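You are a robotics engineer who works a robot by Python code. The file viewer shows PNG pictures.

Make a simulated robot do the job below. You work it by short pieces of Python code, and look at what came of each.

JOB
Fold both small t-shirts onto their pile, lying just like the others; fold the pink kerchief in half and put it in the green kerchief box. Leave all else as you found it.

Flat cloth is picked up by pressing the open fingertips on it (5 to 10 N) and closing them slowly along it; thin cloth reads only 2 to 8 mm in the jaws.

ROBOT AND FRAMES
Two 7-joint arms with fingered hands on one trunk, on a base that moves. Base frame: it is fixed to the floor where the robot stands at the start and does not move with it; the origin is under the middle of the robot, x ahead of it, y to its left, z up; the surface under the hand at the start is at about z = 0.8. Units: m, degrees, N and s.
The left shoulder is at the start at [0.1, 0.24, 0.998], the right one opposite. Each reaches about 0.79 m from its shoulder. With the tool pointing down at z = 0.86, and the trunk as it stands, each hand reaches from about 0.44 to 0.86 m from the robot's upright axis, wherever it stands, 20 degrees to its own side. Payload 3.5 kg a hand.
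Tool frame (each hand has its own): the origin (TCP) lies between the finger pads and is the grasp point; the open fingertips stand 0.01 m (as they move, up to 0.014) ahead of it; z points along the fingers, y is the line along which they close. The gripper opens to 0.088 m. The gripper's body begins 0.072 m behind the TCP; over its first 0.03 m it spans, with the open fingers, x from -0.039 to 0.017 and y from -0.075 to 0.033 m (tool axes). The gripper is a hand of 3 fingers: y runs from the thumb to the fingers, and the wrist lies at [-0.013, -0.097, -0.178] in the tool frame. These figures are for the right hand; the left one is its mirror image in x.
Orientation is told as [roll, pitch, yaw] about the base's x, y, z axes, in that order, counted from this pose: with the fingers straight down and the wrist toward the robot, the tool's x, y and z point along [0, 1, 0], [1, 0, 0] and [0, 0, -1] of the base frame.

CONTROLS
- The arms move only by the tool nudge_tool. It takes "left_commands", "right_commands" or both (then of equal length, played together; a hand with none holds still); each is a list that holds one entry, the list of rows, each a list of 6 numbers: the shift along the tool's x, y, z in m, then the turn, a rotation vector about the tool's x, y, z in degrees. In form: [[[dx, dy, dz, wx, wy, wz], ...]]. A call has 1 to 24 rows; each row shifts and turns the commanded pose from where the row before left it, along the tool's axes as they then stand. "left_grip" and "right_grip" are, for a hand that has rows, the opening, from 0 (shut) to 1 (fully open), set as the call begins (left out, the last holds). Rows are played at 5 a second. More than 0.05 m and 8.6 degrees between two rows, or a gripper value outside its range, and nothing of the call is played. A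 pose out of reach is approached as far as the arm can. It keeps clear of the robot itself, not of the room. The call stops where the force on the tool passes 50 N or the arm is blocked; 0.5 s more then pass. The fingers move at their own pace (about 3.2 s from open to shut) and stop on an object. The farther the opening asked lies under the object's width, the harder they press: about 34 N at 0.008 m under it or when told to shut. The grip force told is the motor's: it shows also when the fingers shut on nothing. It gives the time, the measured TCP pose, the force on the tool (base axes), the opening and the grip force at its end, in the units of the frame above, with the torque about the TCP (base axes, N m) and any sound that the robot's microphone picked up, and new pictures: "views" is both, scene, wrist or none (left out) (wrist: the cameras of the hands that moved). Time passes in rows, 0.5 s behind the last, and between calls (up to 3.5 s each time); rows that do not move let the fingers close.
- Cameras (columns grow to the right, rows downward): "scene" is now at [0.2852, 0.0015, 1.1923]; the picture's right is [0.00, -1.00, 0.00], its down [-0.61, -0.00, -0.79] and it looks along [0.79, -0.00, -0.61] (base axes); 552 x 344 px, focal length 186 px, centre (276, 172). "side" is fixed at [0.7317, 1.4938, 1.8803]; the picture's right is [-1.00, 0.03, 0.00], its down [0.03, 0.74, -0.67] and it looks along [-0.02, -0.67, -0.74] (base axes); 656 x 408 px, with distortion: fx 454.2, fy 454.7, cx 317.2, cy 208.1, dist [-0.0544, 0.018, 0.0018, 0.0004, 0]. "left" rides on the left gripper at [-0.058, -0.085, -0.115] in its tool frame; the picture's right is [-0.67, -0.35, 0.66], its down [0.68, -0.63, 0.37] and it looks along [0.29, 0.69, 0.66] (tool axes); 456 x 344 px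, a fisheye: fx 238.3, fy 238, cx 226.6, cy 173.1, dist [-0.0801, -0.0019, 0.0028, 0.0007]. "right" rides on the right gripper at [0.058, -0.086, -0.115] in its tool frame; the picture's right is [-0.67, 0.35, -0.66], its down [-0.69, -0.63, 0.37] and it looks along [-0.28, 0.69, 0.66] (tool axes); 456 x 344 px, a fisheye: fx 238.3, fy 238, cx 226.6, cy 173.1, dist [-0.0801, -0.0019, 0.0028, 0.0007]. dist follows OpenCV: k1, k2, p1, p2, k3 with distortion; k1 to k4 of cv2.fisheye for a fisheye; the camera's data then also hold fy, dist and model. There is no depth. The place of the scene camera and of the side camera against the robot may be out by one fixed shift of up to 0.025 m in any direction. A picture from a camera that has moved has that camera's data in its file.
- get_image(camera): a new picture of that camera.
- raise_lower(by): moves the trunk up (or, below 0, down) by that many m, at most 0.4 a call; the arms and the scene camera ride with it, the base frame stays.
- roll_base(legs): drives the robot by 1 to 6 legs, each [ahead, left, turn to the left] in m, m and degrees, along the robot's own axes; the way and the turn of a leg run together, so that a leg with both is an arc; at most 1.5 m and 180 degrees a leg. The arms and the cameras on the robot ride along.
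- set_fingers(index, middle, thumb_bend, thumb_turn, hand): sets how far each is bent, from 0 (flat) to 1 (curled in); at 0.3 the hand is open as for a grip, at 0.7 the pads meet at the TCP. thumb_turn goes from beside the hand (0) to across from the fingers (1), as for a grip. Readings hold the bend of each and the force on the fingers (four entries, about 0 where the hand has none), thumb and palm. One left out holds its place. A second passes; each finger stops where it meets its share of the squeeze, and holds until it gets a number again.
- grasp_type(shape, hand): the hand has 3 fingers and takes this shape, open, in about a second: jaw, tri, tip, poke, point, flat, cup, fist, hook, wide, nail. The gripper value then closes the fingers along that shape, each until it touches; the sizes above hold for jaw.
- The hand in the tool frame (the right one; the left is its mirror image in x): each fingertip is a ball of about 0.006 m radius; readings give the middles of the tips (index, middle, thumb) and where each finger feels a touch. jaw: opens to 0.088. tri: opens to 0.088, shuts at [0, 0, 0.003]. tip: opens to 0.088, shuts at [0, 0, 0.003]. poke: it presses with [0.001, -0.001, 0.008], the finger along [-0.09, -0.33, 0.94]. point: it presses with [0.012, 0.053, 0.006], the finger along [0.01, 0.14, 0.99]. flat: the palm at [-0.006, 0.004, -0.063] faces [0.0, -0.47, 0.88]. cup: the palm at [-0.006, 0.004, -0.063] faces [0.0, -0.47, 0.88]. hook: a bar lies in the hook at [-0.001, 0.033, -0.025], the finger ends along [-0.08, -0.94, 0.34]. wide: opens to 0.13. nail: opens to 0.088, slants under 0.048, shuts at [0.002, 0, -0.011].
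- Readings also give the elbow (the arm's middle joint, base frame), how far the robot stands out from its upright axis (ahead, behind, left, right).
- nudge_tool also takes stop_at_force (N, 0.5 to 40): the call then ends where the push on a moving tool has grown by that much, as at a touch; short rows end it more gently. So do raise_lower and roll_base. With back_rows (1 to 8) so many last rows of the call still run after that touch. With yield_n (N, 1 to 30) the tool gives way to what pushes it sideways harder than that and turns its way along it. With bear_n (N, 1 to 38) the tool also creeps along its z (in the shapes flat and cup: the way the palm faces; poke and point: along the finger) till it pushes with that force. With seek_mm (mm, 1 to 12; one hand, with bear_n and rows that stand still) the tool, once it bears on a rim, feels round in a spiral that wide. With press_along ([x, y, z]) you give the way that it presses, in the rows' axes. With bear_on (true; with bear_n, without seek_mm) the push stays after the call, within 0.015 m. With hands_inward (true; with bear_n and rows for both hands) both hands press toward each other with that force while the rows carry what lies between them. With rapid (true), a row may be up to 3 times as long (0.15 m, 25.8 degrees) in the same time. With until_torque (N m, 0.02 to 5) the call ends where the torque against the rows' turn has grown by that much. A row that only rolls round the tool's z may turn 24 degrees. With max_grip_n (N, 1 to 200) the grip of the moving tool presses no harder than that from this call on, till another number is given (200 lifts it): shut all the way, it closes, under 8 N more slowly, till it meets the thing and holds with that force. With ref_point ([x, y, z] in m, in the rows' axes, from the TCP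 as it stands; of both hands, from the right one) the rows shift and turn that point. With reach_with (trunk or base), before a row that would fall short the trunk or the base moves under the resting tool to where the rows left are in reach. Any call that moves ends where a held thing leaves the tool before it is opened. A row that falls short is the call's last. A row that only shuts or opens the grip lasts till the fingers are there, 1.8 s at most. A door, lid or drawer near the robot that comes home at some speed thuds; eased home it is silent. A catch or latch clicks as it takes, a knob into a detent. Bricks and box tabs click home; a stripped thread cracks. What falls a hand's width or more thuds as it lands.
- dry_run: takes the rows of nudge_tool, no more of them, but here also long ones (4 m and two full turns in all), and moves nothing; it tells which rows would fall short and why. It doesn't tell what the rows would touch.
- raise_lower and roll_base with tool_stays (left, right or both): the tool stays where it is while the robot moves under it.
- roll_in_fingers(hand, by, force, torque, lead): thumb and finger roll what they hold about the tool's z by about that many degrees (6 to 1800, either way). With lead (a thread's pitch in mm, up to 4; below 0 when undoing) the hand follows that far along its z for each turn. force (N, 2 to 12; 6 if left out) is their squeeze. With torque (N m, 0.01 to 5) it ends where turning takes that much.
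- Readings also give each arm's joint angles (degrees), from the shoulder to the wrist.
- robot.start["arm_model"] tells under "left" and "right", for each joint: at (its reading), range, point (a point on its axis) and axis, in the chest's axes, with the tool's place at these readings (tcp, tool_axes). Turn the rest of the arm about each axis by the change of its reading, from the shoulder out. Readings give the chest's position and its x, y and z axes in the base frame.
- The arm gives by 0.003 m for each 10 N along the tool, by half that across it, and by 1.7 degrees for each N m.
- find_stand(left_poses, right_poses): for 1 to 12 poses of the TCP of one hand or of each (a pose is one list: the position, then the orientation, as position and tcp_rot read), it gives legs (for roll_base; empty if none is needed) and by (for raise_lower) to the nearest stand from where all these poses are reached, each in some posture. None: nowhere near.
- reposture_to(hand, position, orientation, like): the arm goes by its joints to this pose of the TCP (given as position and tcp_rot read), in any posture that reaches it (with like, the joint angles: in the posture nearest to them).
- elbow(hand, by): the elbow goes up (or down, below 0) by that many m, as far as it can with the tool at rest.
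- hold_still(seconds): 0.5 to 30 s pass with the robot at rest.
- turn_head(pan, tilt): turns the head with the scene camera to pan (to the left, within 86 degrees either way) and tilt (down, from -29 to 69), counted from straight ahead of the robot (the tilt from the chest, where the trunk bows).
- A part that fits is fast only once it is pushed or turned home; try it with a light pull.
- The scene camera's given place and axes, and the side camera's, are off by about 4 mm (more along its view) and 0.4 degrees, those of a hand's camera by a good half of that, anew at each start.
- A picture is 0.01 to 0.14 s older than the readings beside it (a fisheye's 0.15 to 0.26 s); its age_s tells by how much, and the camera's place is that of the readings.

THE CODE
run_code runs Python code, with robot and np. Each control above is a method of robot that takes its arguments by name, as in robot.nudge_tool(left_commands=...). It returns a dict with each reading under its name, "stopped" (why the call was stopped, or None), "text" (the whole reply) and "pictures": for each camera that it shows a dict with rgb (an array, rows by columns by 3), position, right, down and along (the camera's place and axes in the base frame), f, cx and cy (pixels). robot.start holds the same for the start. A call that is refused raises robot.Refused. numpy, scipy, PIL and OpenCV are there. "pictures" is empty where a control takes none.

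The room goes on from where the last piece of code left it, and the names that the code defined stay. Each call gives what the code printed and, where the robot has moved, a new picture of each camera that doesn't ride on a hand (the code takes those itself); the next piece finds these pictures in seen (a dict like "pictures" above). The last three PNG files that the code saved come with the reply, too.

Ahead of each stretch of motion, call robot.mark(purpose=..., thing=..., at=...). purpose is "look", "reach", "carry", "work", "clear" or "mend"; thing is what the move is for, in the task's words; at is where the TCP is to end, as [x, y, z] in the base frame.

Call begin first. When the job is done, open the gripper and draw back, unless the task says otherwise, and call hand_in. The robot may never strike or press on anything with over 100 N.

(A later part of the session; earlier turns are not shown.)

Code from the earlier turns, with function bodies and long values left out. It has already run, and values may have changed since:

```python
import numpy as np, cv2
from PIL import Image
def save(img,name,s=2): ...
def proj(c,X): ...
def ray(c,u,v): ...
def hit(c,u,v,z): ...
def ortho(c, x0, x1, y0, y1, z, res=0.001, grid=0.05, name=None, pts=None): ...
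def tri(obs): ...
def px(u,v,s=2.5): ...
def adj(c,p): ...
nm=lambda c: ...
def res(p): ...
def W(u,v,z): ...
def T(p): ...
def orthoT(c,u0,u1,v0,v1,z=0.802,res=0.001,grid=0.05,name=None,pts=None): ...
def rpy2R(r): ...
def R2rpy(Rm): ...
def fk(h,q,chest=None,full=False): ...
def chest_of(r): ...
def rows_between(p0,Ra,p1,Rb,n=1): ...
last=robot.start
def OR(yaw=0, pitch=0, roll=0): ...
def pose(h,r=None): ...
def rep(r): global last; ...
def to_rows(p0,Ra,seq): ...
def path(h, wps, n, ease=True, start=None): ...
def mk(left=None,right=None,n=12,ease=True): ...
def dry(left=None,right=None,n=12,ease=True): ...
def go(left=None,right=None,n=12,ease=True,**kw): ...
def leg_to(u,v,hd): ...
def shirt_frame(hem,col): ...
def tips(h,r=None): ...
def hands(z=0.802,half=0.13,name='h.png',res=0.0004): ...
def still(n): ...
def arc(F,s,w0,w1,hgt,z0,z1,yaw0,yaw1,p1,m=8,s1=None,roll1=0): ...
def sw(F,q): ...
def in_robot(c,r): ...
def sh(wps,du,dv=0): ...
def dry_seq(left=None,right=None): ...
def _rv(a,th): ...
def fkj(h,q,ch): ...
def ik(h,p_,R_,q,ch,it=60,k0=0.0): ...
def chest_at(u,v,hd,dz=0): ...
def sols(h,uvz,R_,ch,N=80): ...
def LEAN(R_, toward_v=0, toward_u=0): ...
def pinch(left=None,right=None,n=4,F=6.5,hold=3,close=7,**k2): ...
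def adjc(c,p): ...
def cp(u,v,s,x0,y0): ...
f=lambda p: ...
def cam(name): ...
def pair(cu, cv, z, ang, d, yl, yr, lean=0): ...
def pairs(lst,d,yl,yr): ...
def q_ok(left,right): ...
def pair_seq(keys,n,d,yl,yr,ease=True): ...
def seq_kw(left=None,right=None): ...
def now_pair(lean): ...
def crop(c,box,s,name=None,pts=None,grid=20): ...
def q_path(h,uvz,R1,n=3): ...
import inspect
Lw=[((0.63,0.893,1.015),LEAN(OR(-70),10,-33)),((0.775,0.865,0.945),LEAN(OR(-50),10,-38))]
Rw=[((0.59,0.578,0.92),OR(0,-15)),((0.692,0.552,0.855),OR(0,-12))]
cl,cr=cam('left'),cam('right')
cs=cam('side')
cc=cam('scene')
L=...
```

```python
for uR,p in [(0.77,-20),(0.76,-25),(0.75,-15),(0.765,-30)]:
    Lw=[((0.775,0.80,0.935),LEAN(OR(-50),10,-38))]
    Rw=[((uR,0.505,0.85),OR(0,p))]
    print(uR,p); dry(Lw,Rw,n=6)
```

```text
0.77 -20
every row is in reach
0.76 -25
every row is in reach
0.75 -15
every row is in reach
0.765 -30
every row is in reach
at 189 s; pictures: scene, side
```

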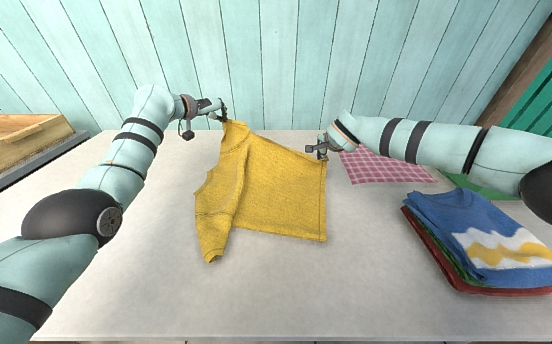

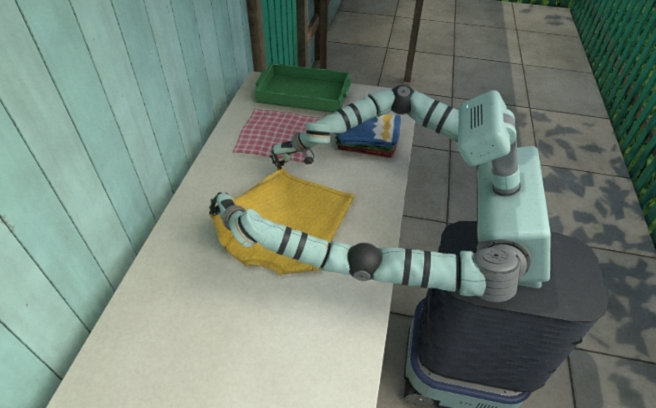

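```python
Lw=[((0.775,0.798,0.93),LEAN(OR(-50),10,-38))]
Rw=[((0.76,0.505,0.85),OR(0,-18))]
robot.mark(purpose='work',thing='yellow t-shirt',at=[float(x) for x in W(0.76,0.505,0.85)])
r=go(Lw,Rw,n=5)
cl,cr=cam('left'),cam('right'); cs=cam('side'); cc=cam('scene')
crop(cc,(180,105,355,275),6,'h.png',grid=10)
crop(cs,(195,140,365,290),6,'si.png',grid=10)
_=orthoT(cc,0.24,0.85,0.42,1.1,0.803,0.0007,name='sc.png')
```

```text
t 190.8 stopped: None
  left uvz [0.7758 0.7986 0.9309] rpy [ 25.5 -31.4 -57.4] F [-1.5, 1.1, 3.7] w 0.0 gf 13.9 ff [0.0, 0.0, 0.0, 0.0, 0.0, 0.0] q [97.5, 16.5, 13.3, 29.9, 60.8, -54.2, -51.7] elb [0.34 0.93 0.97]
  right uvz [0.7608 0.505  0.8496] rpy [ -0.4 -18.2   0.1] F [-0.1, -0.4, -0.8] w 0.0 gf 14.0 ff [0.0, 0.1, 0.0, 0.0, 0.0, 0.0] q [107.7, 42.2, -90.6, 44.0, -120.7, 39.7, -146.4] elb [0.33 0.41 1.03]
  base uv [-0.0914  0.7135] head -0.2 chest [-0.015  0.713  1.004] [-0.096, 0.359]
  > left joints allow a turn about the tool's z of: [0.0, -100.0]
  > right joints allow a turn about the tool's z of: [40.0, -10.0]
at 191 s; pictures: scene, side, h.png, si.png, sc.png
```

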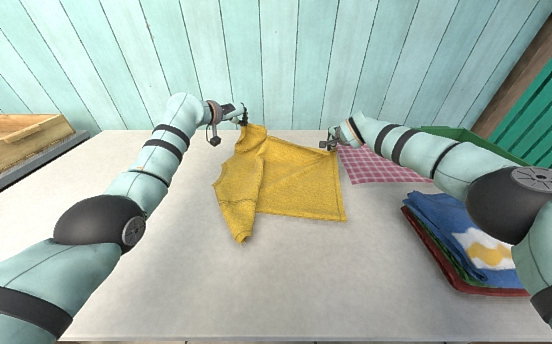

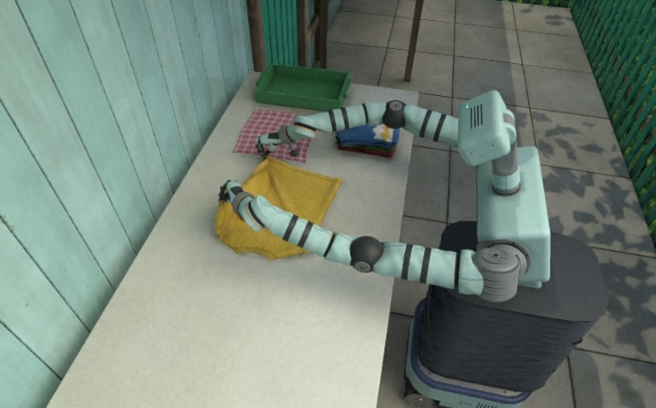

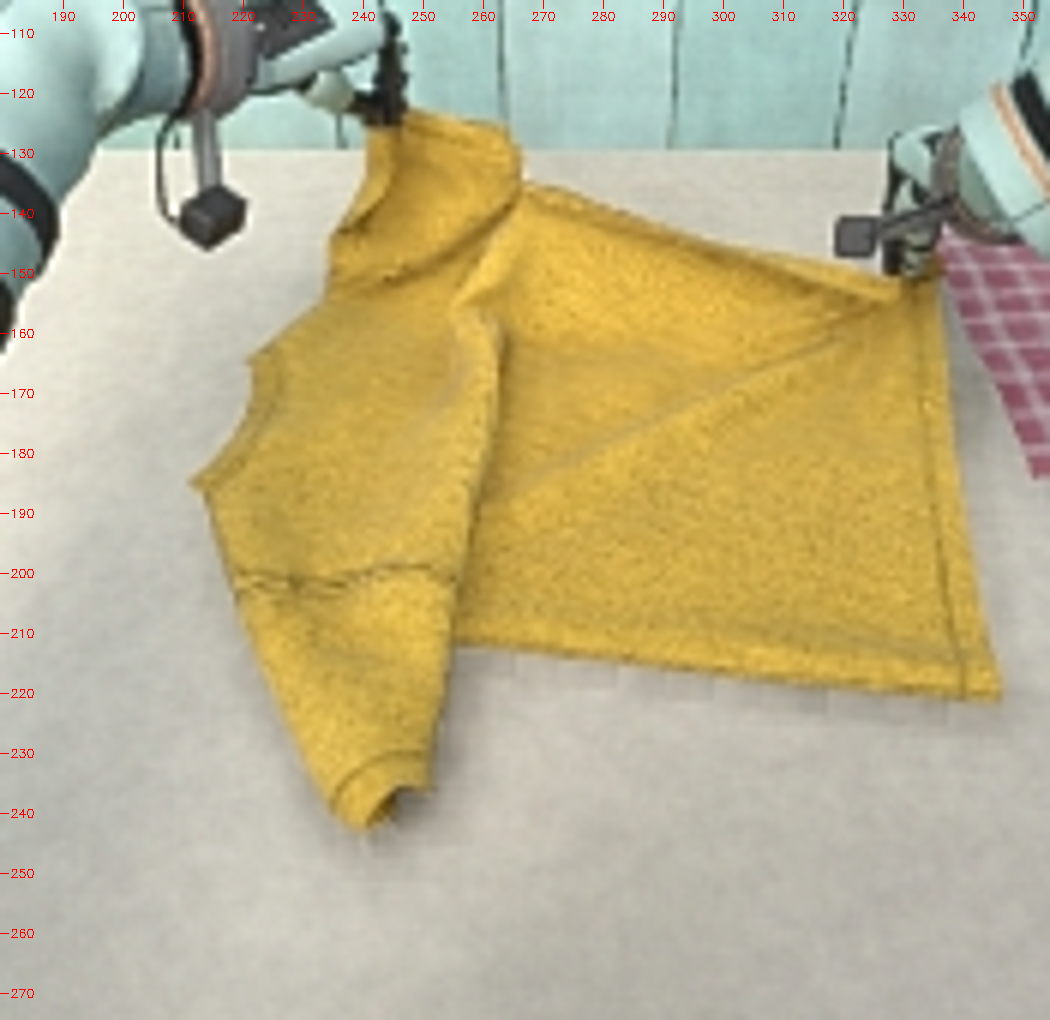

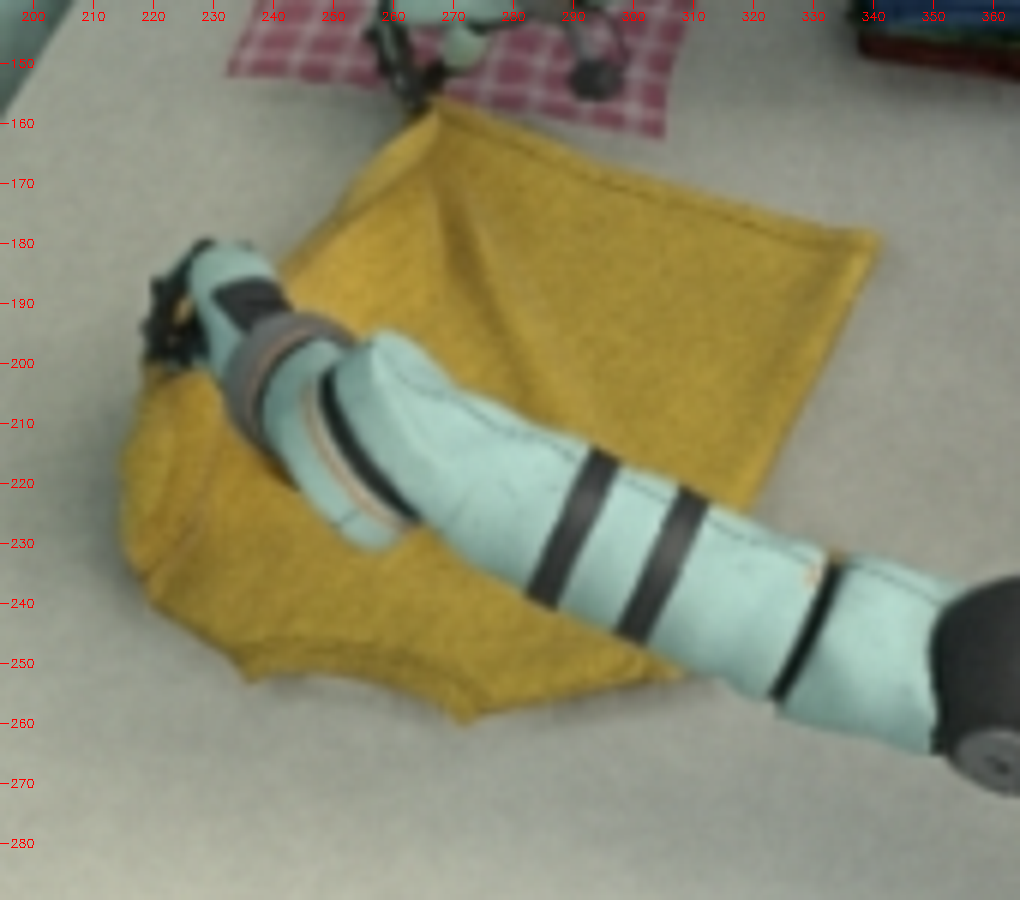

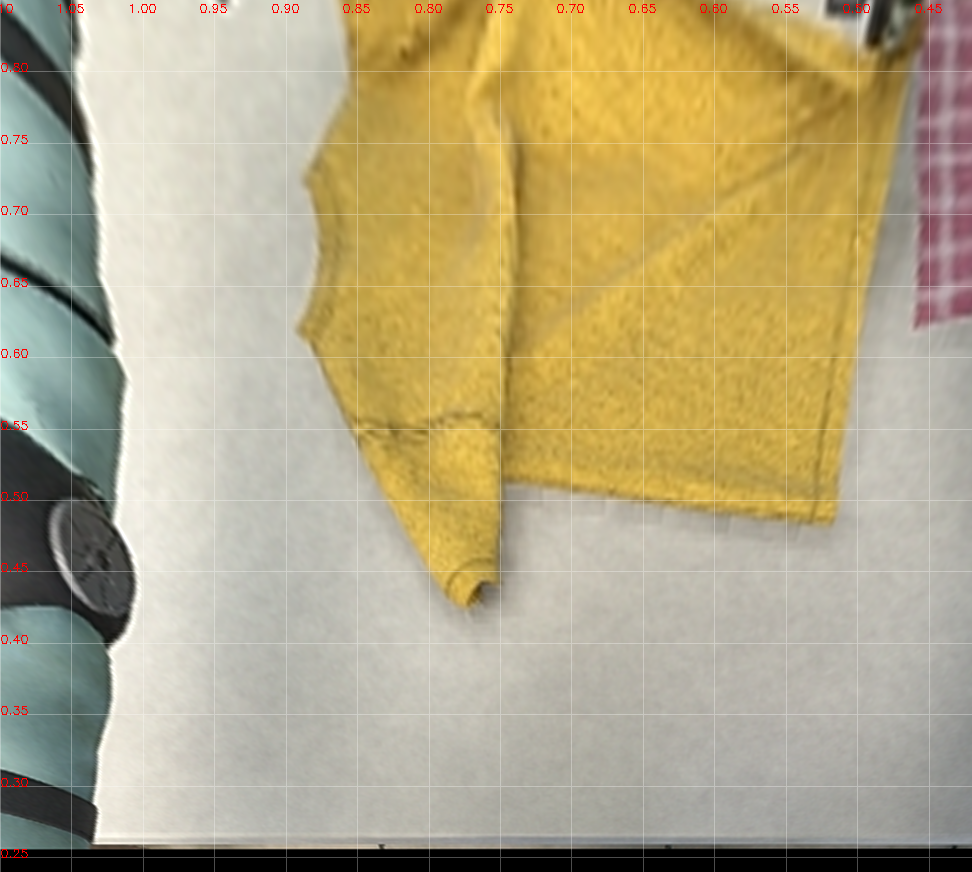

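```python
Lw=[((0.705,0.778,0.918),LEAN(OR(-62),8,-37)),((0.64,0.762,0.875),LEAN(OR(-73),5,-36)),((0.612,0.757,0.838),LEAN(OR(-80),3,-35))]
Rw=[((0.74,0.509,0.848),OR(-3,-14)),((0.722,0.513,0.838),OR(-5,-10)),((0.715,0.515,0.825),OR(-6,-8))]
if dry(Lw,Rw,n=9):
    robot.mark(purpose='work',thing='yellow t-shirt',at=[float(x) for x in W(0.612,0.757,0.838)])
    r=go(Lw,Rw,n=9)
    cl,cr=hands(z=0.81); cs=cam('side'); cc=cam('scene')
    crop(cs,(215,140,365,290),6,'si.png',grid=10)
    _=orthoT(cc,0.35,0.9,0.42,1.0,0.806,0.0006,name='sc.png')
    Image.open('h.png').save('h.png')
```

```text
every row is in reach
t 192.9 stopped: stopped in row 7 (left hand): the arm was blocked (forearm on something outside); the commanded pose is now the measured one
  left uvz [0.6623 0.7672 0.8988] rpy [ 33.3 -18.5 -73.3] F [-1.3, -0.9, 2.9] w 0.0 gf 13.8 ff [0.1, 0.1, 0.0, 0.0, 0.0, 0.0] q [76.0, 13.3, 2.9, 75.9, 64.4, -83.8, -32.4] elb [0.31 0.94 0.86]
  right uvz [0.729  0.5099 0.845 ] rpy [  0.1 -11.6  -4.3] F [0.7, 1.7, -1.3] w 0.0 gf 14.2 ff [0.0, 0.0, 0.0, 0.1, 0.0, 0.0] q [110.3, 45.2, -93.9, 52.6, -122.5, 49.9, -141.3] elb [0.33 0.4  1.04]
  base uv [-0.0914  0.7135] head -0.2 chest [-0.016  0.713  1.005] [-0.097, 0.358]
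  > left joints allow a turn about the tool's z of: [70.0, -70.0]
  > right joints allow a turn about the tool's z of: [40.0, -10.0]
  > the left forearm leant on something, up to 24 N
  > stops so far: 1
  > stopped in row 7 (left hand): the arm was blocked (forearm on something outside); the commanded pose is now the measured one
at 193 s; pictures: scene, side, si.png, sc.png, h.png
```

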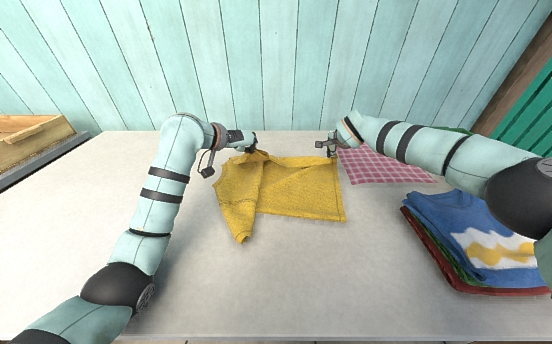

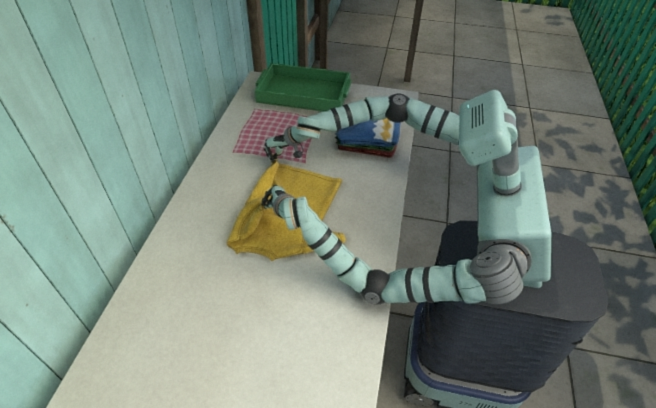

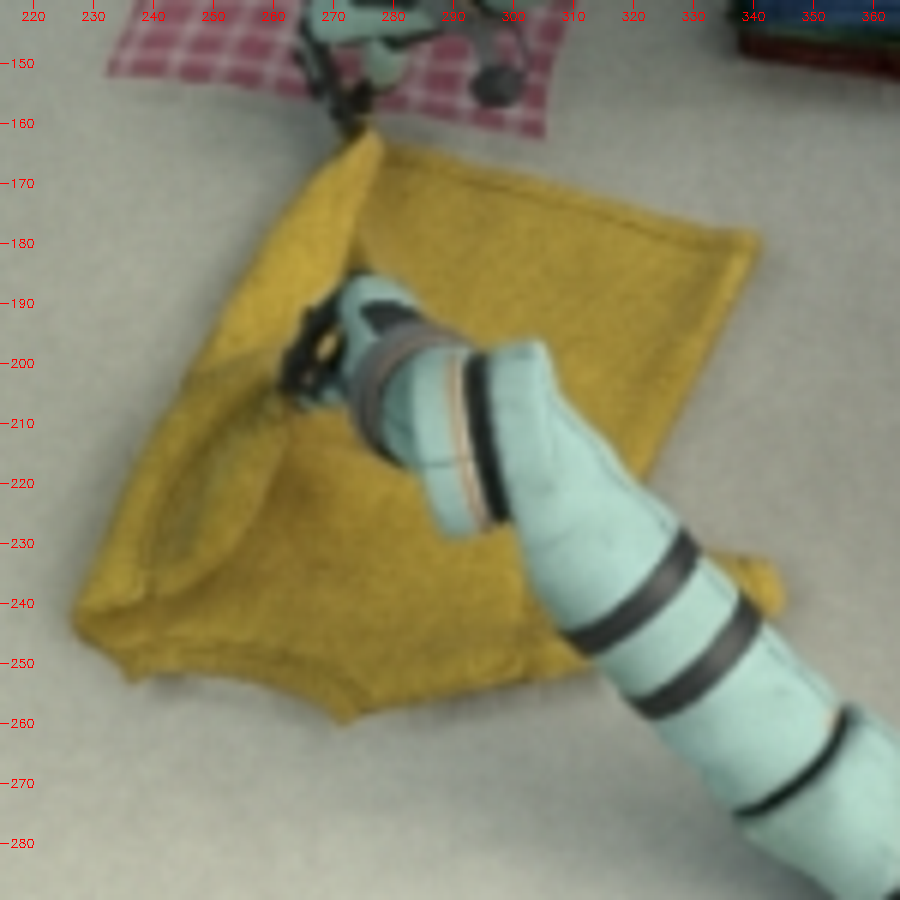

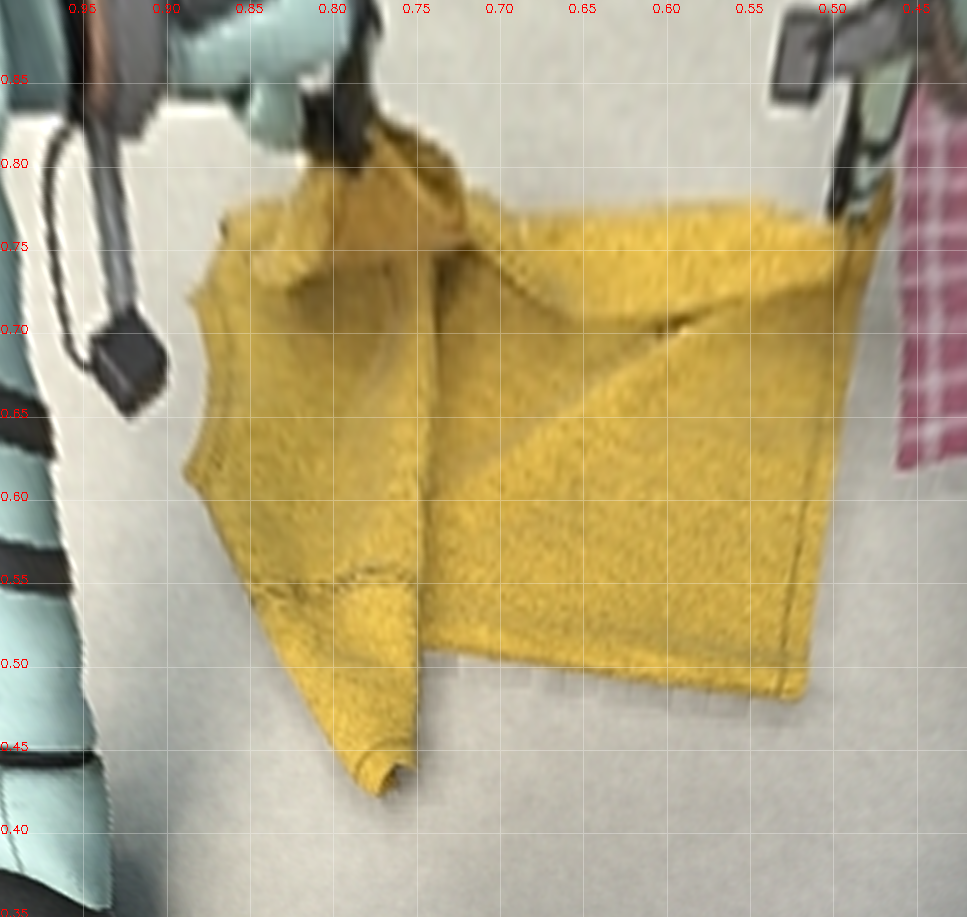

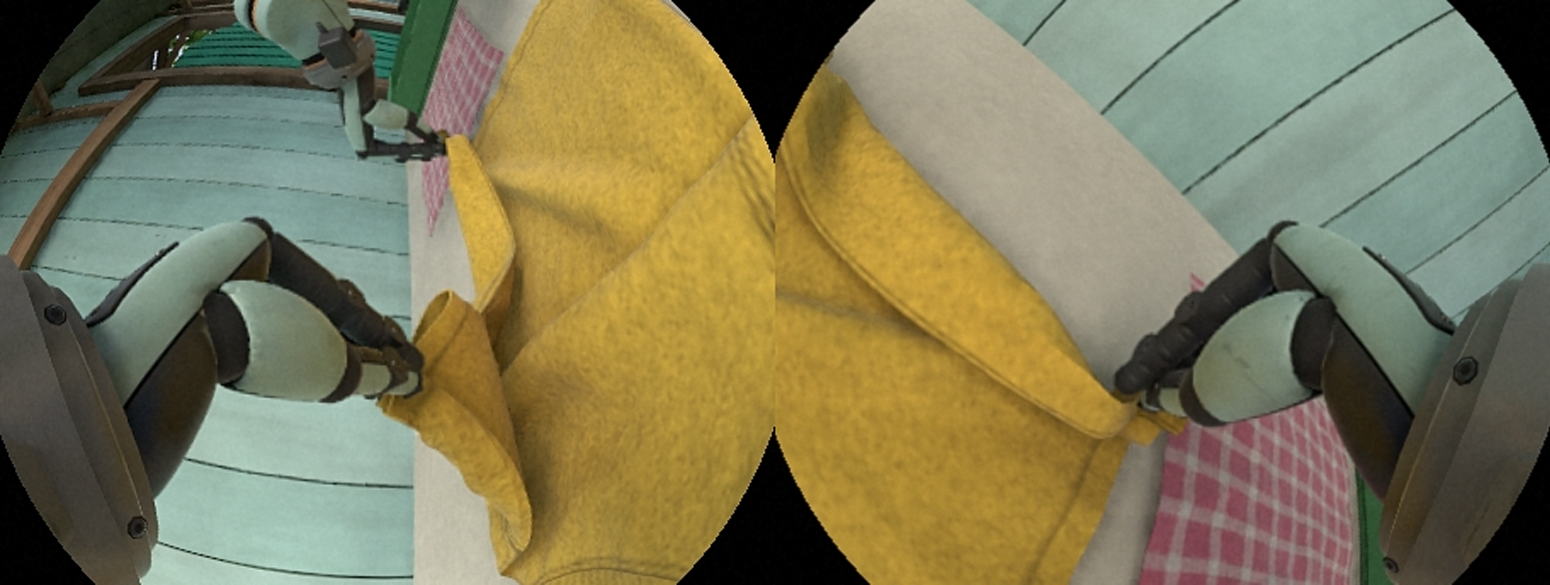

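```python
robot.mark(purpose='mend',thing='yellow t-shirt',at=[float(x) for x in pose('left')[0]])
r=rep(robot.elbow(hand='left',by=0.24))
print(robot.start['arm_model']['left'].keys() if isinstance(robot.start['arm_model']['left'],dict) else type(robot.start['arm_model']['left']))
print(robot.start['arm_model']['left'])
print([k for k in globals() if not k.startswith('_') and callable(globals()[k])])
```

```text
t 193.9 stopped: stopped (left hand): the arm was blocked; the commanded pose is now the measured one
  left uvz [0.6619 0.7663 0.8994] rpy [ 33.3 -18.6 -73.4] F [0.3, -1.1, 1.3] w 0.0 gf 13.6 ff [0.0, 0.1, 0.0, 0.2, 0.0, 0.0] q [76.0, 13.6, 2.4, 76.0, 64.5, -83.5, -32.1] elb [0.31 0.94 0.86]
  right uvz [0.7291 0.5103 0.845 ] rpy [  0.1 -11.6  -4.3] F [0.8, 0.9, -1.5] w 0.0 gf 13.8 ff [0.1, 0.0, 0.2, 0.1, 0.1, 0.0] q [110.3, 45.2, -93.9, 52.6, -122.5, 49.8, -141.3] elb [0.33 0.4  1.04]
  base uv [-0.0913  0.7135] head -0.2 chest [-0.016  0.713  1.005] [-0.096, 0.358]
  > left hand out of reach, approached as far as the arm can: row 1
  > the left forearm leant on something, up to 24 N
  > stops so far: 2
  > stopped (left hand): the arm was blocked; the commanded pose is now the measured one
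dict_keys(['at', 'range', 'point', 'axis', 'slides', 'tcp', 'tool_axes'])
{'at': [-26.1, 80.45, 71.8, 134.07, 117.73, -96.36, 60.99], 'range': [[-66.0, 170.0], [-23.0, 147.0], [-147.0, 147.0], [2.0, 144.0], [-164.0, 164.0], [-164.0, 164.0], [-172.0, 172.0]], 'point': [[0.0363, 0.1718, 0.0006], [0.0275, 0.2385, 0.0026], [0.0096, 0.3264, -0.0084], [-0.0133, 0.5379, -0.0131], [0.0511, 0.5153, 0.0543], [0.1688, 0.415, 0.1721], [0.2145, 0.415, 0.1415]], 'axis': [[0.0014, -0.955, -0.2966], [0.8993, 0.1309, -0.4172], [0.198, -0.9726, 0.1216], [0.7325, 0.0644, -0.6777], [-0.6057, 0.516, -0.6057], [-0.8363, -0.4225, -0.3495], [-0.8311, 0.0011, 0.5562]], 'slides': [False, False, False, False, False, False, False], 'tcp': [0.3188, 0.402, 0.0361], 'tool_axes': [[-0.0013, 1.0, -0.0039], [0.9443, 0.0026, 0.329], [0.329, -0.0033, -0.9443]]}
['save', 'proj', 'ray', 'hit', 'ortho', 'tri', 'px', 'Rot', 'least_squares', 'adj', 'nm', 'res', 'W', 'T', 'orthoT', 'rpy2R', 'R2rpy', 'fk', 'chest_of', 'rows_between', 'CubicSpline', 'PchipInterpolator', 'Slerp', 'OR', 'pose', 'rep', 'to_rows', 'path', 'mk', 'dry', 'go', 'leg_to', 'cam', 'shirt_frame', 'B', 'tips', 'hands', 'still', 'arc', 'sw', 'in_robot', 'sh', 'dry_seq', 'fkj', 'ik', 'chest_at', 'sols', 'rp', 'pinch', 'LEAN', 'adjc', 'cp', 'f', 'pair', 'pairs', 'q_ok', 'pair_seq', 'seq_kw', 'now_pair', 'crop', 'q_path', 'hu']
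at 194 s; pictures: scene, side
```

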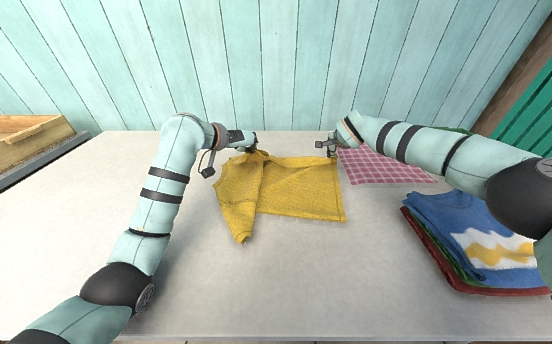

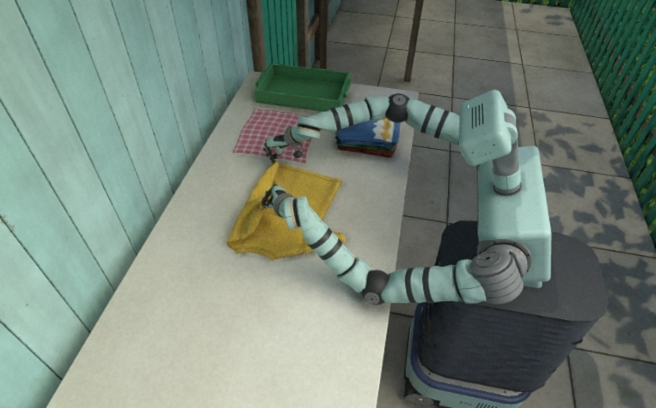

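```python
ch=chest_of(last); q0=np.array(last['left_joint angles']); p_,R_=pose('left')
def selfmo(h,p_,R_,q,ch,sgn,steps=60,d=3):
    out=[]; q=np.array(q,float); prev=None
    for i in range(steps):
        a,b,J,Pp=fkj(h,q,ch); n=np.linalg.svd(J)[2][-1]
        if prev is None: n=n*np.sign(n[2])*sgn
        elif n@prev<0: n=-n
        prev=n; q2,e,Pp=ik(h,p_,R_,q+d*n,ch)
        if e>1e-3 or np.abs(q2-q).max()<0.3: break
        q=q2; out.append((q.copy(),T(Pp[3])))
    return out
for sg in(-1,1):
    o=selfmo('left',p_,R_,q0,ch,sg,90)
    print(sg)
    for q,e in o[::8]: print(q.round(0),e.round(3))
```

```text
-1
[ 76.  15.   1.  75.  66. -82. -32.] [0.309 0.949 0.858]
[ 77.  26. -15.  75.  73. -70. -27.] [0.315 0.996 0.879]
[ 82.  36. -31.  75.  79. -58. -24.] [0.319 1.033 0.914]
[ 88.  45. -48.  76.  85. -46. -22.] [0.322 1.056 0.956]
[ 97.  50. -65.  76.  91. -35. -21.] [0.322 1.066 0.999]
[107.  53. -82.  76.  98. -24. -23.] [0.321 1.064 1.041]
[115.  53. -97.  76. 109. -14. -29.] [0.32  1.054 1.075]
[ 121.   52. -107.   76.  125.   -9.  -42.] [0.318 1.045 1.095]
[ 123.   51. -112.   76.  143.   -7.  -58.] [0.318 1.038 1.105]
[ 125.   50. -115.   76.  160.   -6.  -74.] [0.317 1.034 1.111]
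[ 126.   50. -116.   76.  172.   -6.  -85.] [0.317 1.031 1.114]
[ 125.   50. -115.   76.  165.   -6.  -79.] [0.317 1.033 1.112]
1
[ 76.  12.   4.  75.  64. -84. -34.] [0.307 0.936 0.855]
[ 78.   1.  20.  75.  55. -92. -41.] [0.3   0.885 0.855]
[ 84.  -8.  37.  75.  45. -98. -49.] [0.293 0.839 0.87 ]
[  91.  -15.   53.   76.   35. -100.  -58.] [0.288 0.803 0.896]
[ 100.  -20.   70.   76.   25. -100.  -68.] [0.284 0.777 0.928]
[109. -21.  87.  76.  15. -98. -78.] [0.281 0.76  0.963]
[119. -20. 104.  76.   5. -94. -87.] [0.28  0.753 1.   ]
[128. -17. 120.  76.  -5. -89. -97.] [0.28  0.753 1.038]
[ 135.  -12.  135.   76.  -16.  -82. -107.] [0.281 0.763 1.075]
[ 140.   -6.  148.   75.  -27.  -75. -117.] [0.283 0.78  1.108]
[ 140.   -6.  148.   75.  -27.  -75. -117.] [0.283 0.78  1.107]
[ 140.   -6.  148.   75.  -27.  -75. -117.] [0.283 0.78  1.107]
at 194 s; pictures: none, as the robot has not moved
```

```python
robot.mark(purpose='mend',thing='yellow t-shirt',at=[float(x) for x in W(0.685,0.77,0.922)])
r=go(left=[((0.685,0.77,0.922),LEAN(OR(-68),6,-30))],n=2)
if not r['stopped'] and T(np.array(r['left_elbow']))[2]>0.87:
    r=rep(robot.elbow(hand='left',by=0.15))
```

```text
t 194.8 stopped: None
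  left uvz [0.6862 0.7698 0.9208] rpy [ 26.1 -16.4 -71.6] F [-2.8, -1.1, 3.7] w 0.0 gf 13.7 ff [0.0, 0.1, 0.0, 0.1, 0.0, 0.0] q [86.8, 15.8, 3.8, 60.1, 69.2, -87.2, -31.3] elb [0.33 0.94 0.91]
  right uvz [0.7292 0.5102 0.8451] rpy [  0.1 -11.6  -4.3] F [1.5, 0.7, -1.0] w 0.0 gf 13.6 ff [0.0, 0.0, 0.0, 0.0, 0.1, 0.1] q [110.5, 45.4, -94.0, 52.9, -122.6, 50.0, -141.2] elb [0.33 0.4  1.04]
  base uv [-0.0914  0.7133] head -0.2 chest [-0.015  0.713  1.004] [-0.096, 0.358]
  > left joints allow a turn about the tool's z of: [30.0, -110.0]
  > the left forearm leant on something, up to 24 N
  > stops so far: 2
t 197.2 stopped: None
  left uvz [0.6864 0.7706 0.9212] rpy [ 26.3 -16.5 -71.8] F [-0.9, -0.6, 2.1] w 0.0 gf 14.1 ff [0.0, 0.0, 0.0, 0.1, 0.0, 0.1] q [113.8, 47.6, -87.8, 61.3, 131.1, -33.7, -42.2] elb [0.33 1.03 1.07]
  right uvz [0.7295 0.5106 0.8449] rpy [  0.1 -11.6  -4.3] F [-0.6, 0.0, -0.5] w 0.0 gf 14.1 ff [0.0, 0.0, 0.1, 0.0, 0.0, 0.1] q [110.4, 45.3, -94.0, 52.8, -122.6, 49.9, -141.2] elb [0.33 0.4  1.04]
  base uv [-0.0914  0.7135] head -0.2 chest [-0.015  0.713  1.005] [-0.096, 0.358]
  > stops so far: 2
at 197 s; pictures: scene, side
```

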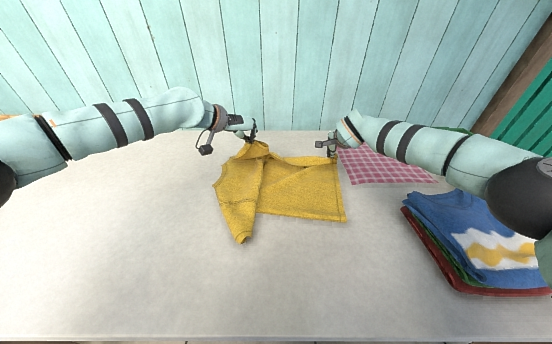

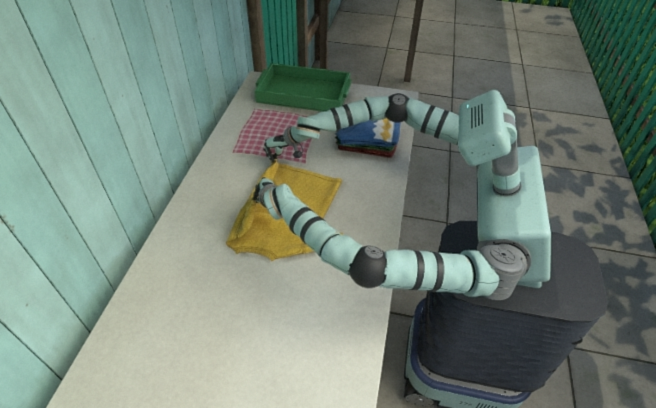

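```python
def elb(left=None,right=None,n=12):
    for h,w in(('left',left),('right',right)):
        if w is None: continue
        q=np.array(last[h+' joint angles'] if h+' joint angles' in last else last[h+'_joint angles']); ch=chest_of(last); zs=[]; em=0
        for p_,R_ in path(h,w,n):
            q,e,Pp=ik(h,p_,R_,q,ch); zs.append(T(Pp[3])[2]); em=max(em,e)
        print(h,'elbow z min %.3f end %.3f err %.4f'%(min(zs),zs[-1],em),q.round(0))
Lw=[((0.64,0.762,0.88),LEAN(OR(-74),4,-30)),((0.612,0.757,0.838),LEAN(OR(-78),3,-30))]
Rw=[((0.721,0.513,0.837),OR(-5,-10)),((0.715,0.515,0.825),OR(-6,-8))]
elb(Lw,Rw,6)
if dry(Lw,Rw,n=6):
    robot.mark(purpose='work',thing='yellow t-shirt',at=[float(x) for x in W(0.612,0.757,0.838)])
    r=go(Lw,Rw,n=6)
    cl,cr=hands(z=0.81); cs=cam('side'); cc=cam('scene')
    crop(cs,(215,140,365,290),6,'si.png',grid=10)
    _=orthoT(cc,0.35,0.9,0.42,1.0,0.806,0.0006,name='sc.png')
    Image.open('h.png').save('h.png')
```

```text
left elbow z min 1.064 end 1.070 err 0.0000 [ 115.   52. -101.   83.  115.  -20.  -36.]
right elbow z min 1.035 end 1.035 err 0.0001 [ 110.   44.  -95.   53. -122.   53. -141.]
every row is in reach
t 199.7 stopped: None
  left uvz [0.6105 0.7581 0.8381] rpy [ 28.7  -8.7 -80.1] F [-0.3, -0.5, 1.7] w 0.0 gf 13.5 ff [0.0, 0.0, 0.0, 0.0, 0.0, 0.1] q [116.2, 52.7, -102.3, 83.8, 114.0, -19.6, -33.6] elb [0.32 1.06 1.08]
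  right uvz [0.7136 0.5157 0.825 ] rpy [-0.2 -8.2 -6.2] F [0.7, 0.7, 1.8] w 0.0 gf 13.2 ff [0.1, 0.0, 0.0, 0.0, 0.0, 0.0] q [110.1, 45.2, -95.5, 55.4, -123.2, 53.3, -138.6] elb [0.33 0.4  1.04]
  base uv [-0.0914  0.7135] head -0.2 chest [-0.016  0.713  1.005] [-0.096, 0.358]
  > left joints allow a turn about the tool's z of: [90.0, 0.0]
  > right joints allow a turn about the tool's z of: [40.0, -20.0]
  > stops so far: 2
at 200 s; pictures: scene, side, si.png, sc.png, h.png
```

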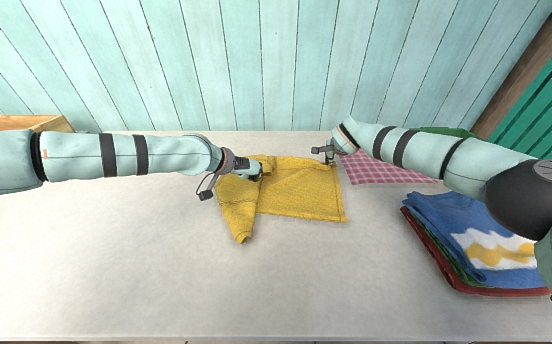

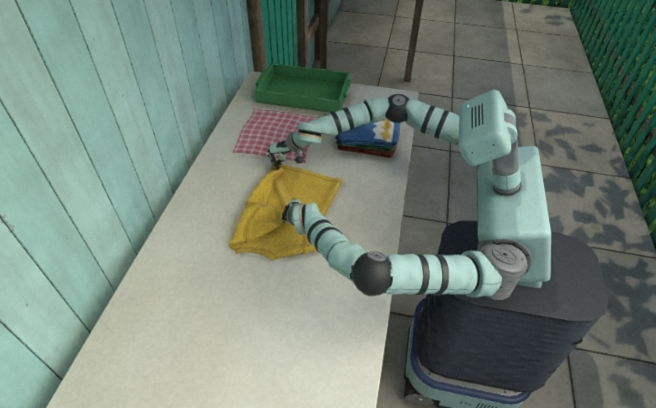

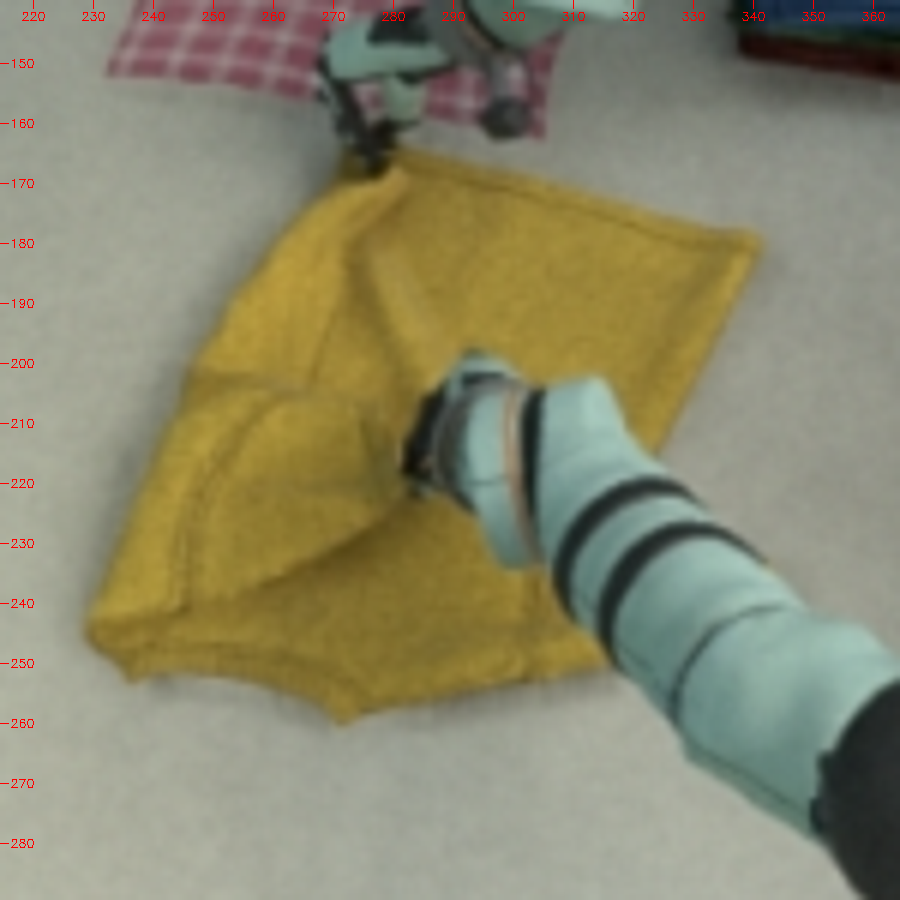

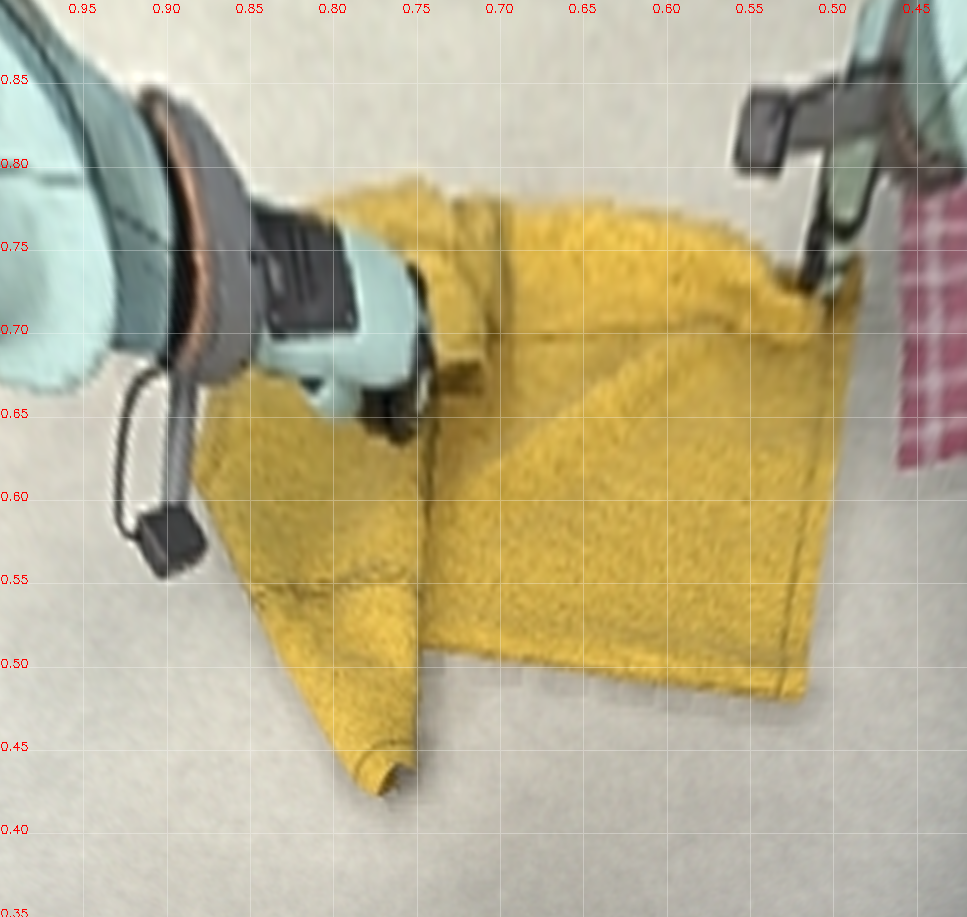

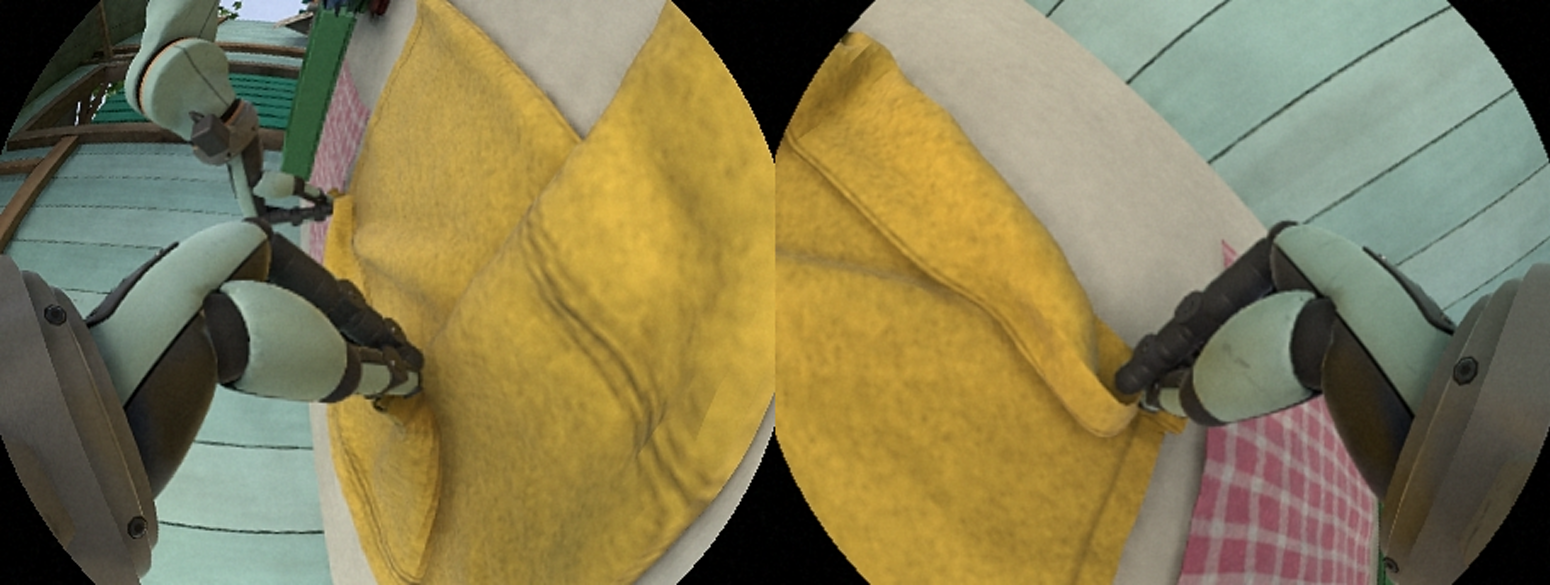

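```python
R0=pose('left')[1]
Lw=[((0.609,0.758,0.838),R0,0.2),((0.585,0.762,0.855),LEAN(OR(-76),3,-24),0.42),((0.60,0.805,0.872),LEAN(OR(-40),0,-8),0.7),((0.635,0.838,0.835),OR(0),1.0)]
elb(Lw,None,16)
if dry(Lw,None,n=16):
    robot.mark(purpose='clear',thing='yellow t-shirt',at=[float(x) for x in W(0.635,0.838,0.835)])
    r=go(Lw,None,n=16,left_grip=1.0)
    cl,cr=hands(z=0.806); cs=cam('side'); cc=cam('scene')
    crop(cs,(215,140,365,290),6,'si.png',grid=10)
    _=orthoT(cc,0.35,0.9,0.42,1.0,0.806,0.0006,name='sc.png')
    Image.open('o.png').save('o.png')
```

```text
left elbow z min 0.985 end 0.985 err 0.0001 [ 92.  53. -65.  64. 139. -57. -71.]
TOO FAST left 0.016266249813100455 33.20344417824331
every row is in reach
TOO FAST left 0.016266249813100455 33.20344417824331
Traceback (most recent call last):
  File "code98", line 7, in <module>
    r=go(Lw,None,n=16,left_grip=1.0)
  File "code7", line 55, in go
    return rep(robot.nudge_tool(**mk(left,right,n,ease),**kw))
               ~~~~~~~~~~~~~~~~^^^^^^^^^^^^^^^^^^^^^^^^^^^^^^
Refused: row 1 steps farther than a row can; nothing moved
at 200 s; pictures: scene, side
```

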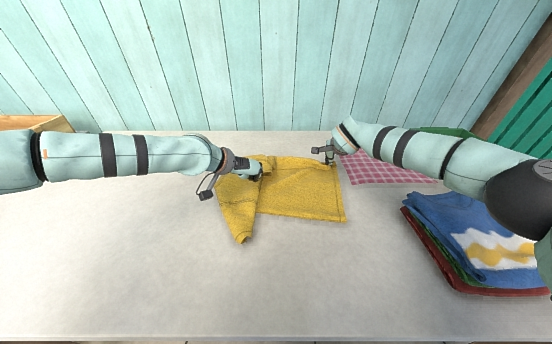

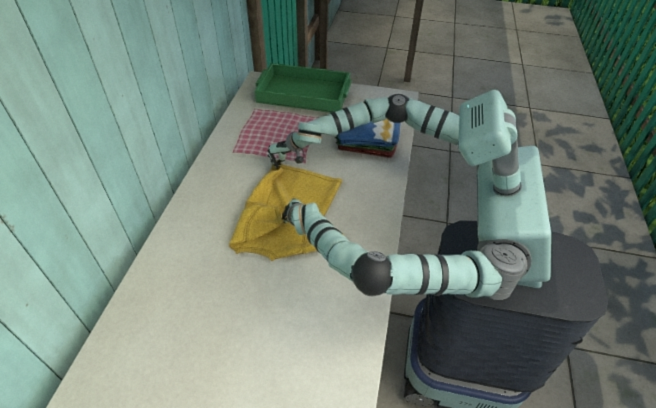

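```python
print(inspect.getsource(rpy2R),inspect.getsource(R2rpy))
R0=np.array([[0,1,0],[1,0,0],[0,0,-1.]])
for h in('left','right'):
    p_,R_=pose(h); a,b=fk(h,last[h+'_joint angles'],chest_of(last)); print(h,np.abs(p_-a).max().round(4),np.abs(R_-b).max().round(4))
import dis
gl=set()
for k,f_ in list(globals().items()):
    if inspect.isfunction(f_) and f_.__globals__ is globals():
        def names(co):
            s={i.argval for i in dis.get_instructions(co) if i.opname=='LOAD_GLOBAL'}
            for c_ in co.co_consts:
                if hasattr(c_,'co_code'): s|=names(c_)
            return s
        gl|=names(f_.__code__)
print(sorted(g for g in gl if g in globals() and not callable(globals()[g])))
```

```text
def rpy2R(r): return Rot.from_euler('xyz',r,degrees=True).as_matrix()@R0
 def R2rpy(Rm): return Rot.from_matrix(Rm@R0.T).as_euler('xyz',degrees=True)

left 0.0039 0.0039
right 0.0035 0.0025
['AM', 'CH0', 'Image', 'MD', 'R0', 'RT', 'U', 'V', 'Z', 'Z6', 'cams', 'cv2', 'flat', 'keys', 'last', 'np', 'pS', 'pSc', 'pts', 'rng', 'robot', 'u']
at 200 s; pictures: none, as the robot has not moved
```

```python
Rnow=pose('left')[1]
Lw=[((0.609,0.758,0.838),Rnow,0.2),((0.585,0.762,0.855),LEAN(OR(-74),3,-21),0.42),((0.60,0.805,0.872),LEAN(OR(-40),0,-8),0.7),((0.635,0.838,0.835),OR(0),1.0)]
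elb(Lw,None,18)
if dry(Lw,None,n=18,ease=False):
    robot.mark(purpose='clear',thing='yellow t-shirt',at=[float(x) for x in W(0.635,0.838,0.835)])
    r=go(Lw,None,n=18,ease=False,left_grip=1.0)
    cl,cr=hands(z=0.806); cs=cam('side'); cc=cam('scene')
    crop(cs,(215,140,365,290),6,'si.png',grid=10)
    _=orthoT(cc,0.35,0.9,0.42,1.0,0.806,0.0006,name='sc.png')
    Image.open('o.png').save('o.png')
```

```text
left elbow z min 1.071 end 1.160 err 0.0002 [ 140.   34. -146.   74.  122.  -29.   65.]
every row is in reach
t 205.1 stopped: None
  left uvz [0.6347 0.837  0.8349] rpy [ 0.2 -0.1 -0.2] F [-3.1, -1.0, 0.8] w 0.0867 gf 0.1 ff [0.0, 0.1, 0.0, 0.0, 0.1, 0.1] q [134.7, 41.0, -132.1, 75.4, 107.6, -39.6, 74.6] elb [0.31 0.98 1.15]
  right uvz [0.7137 0.5155 0.8248] rpy [-0.2 -8.1 -6.2] F [-1.0, -0.2, -0.1] w 0.0 gf 13.6 ff [0.1, 0.0, 0.0, 0.0, 0.0, 0.1] q [109.9, 45.1, -95.5, 55.2, -123.2, 53.2, -138.6] elb [0.33 0.4  1.04]
  base uv [-0.0914  0.7135] head -0.2 chest [-0.016  0.713  1.006] [-0.096, 0.358]
  > left joints allow a turn about the tool's z of: [80.0, -70.0]
  > stops so far: 2
at 205 s; pictures: scene, side, si.png, sc.png, o.png
```

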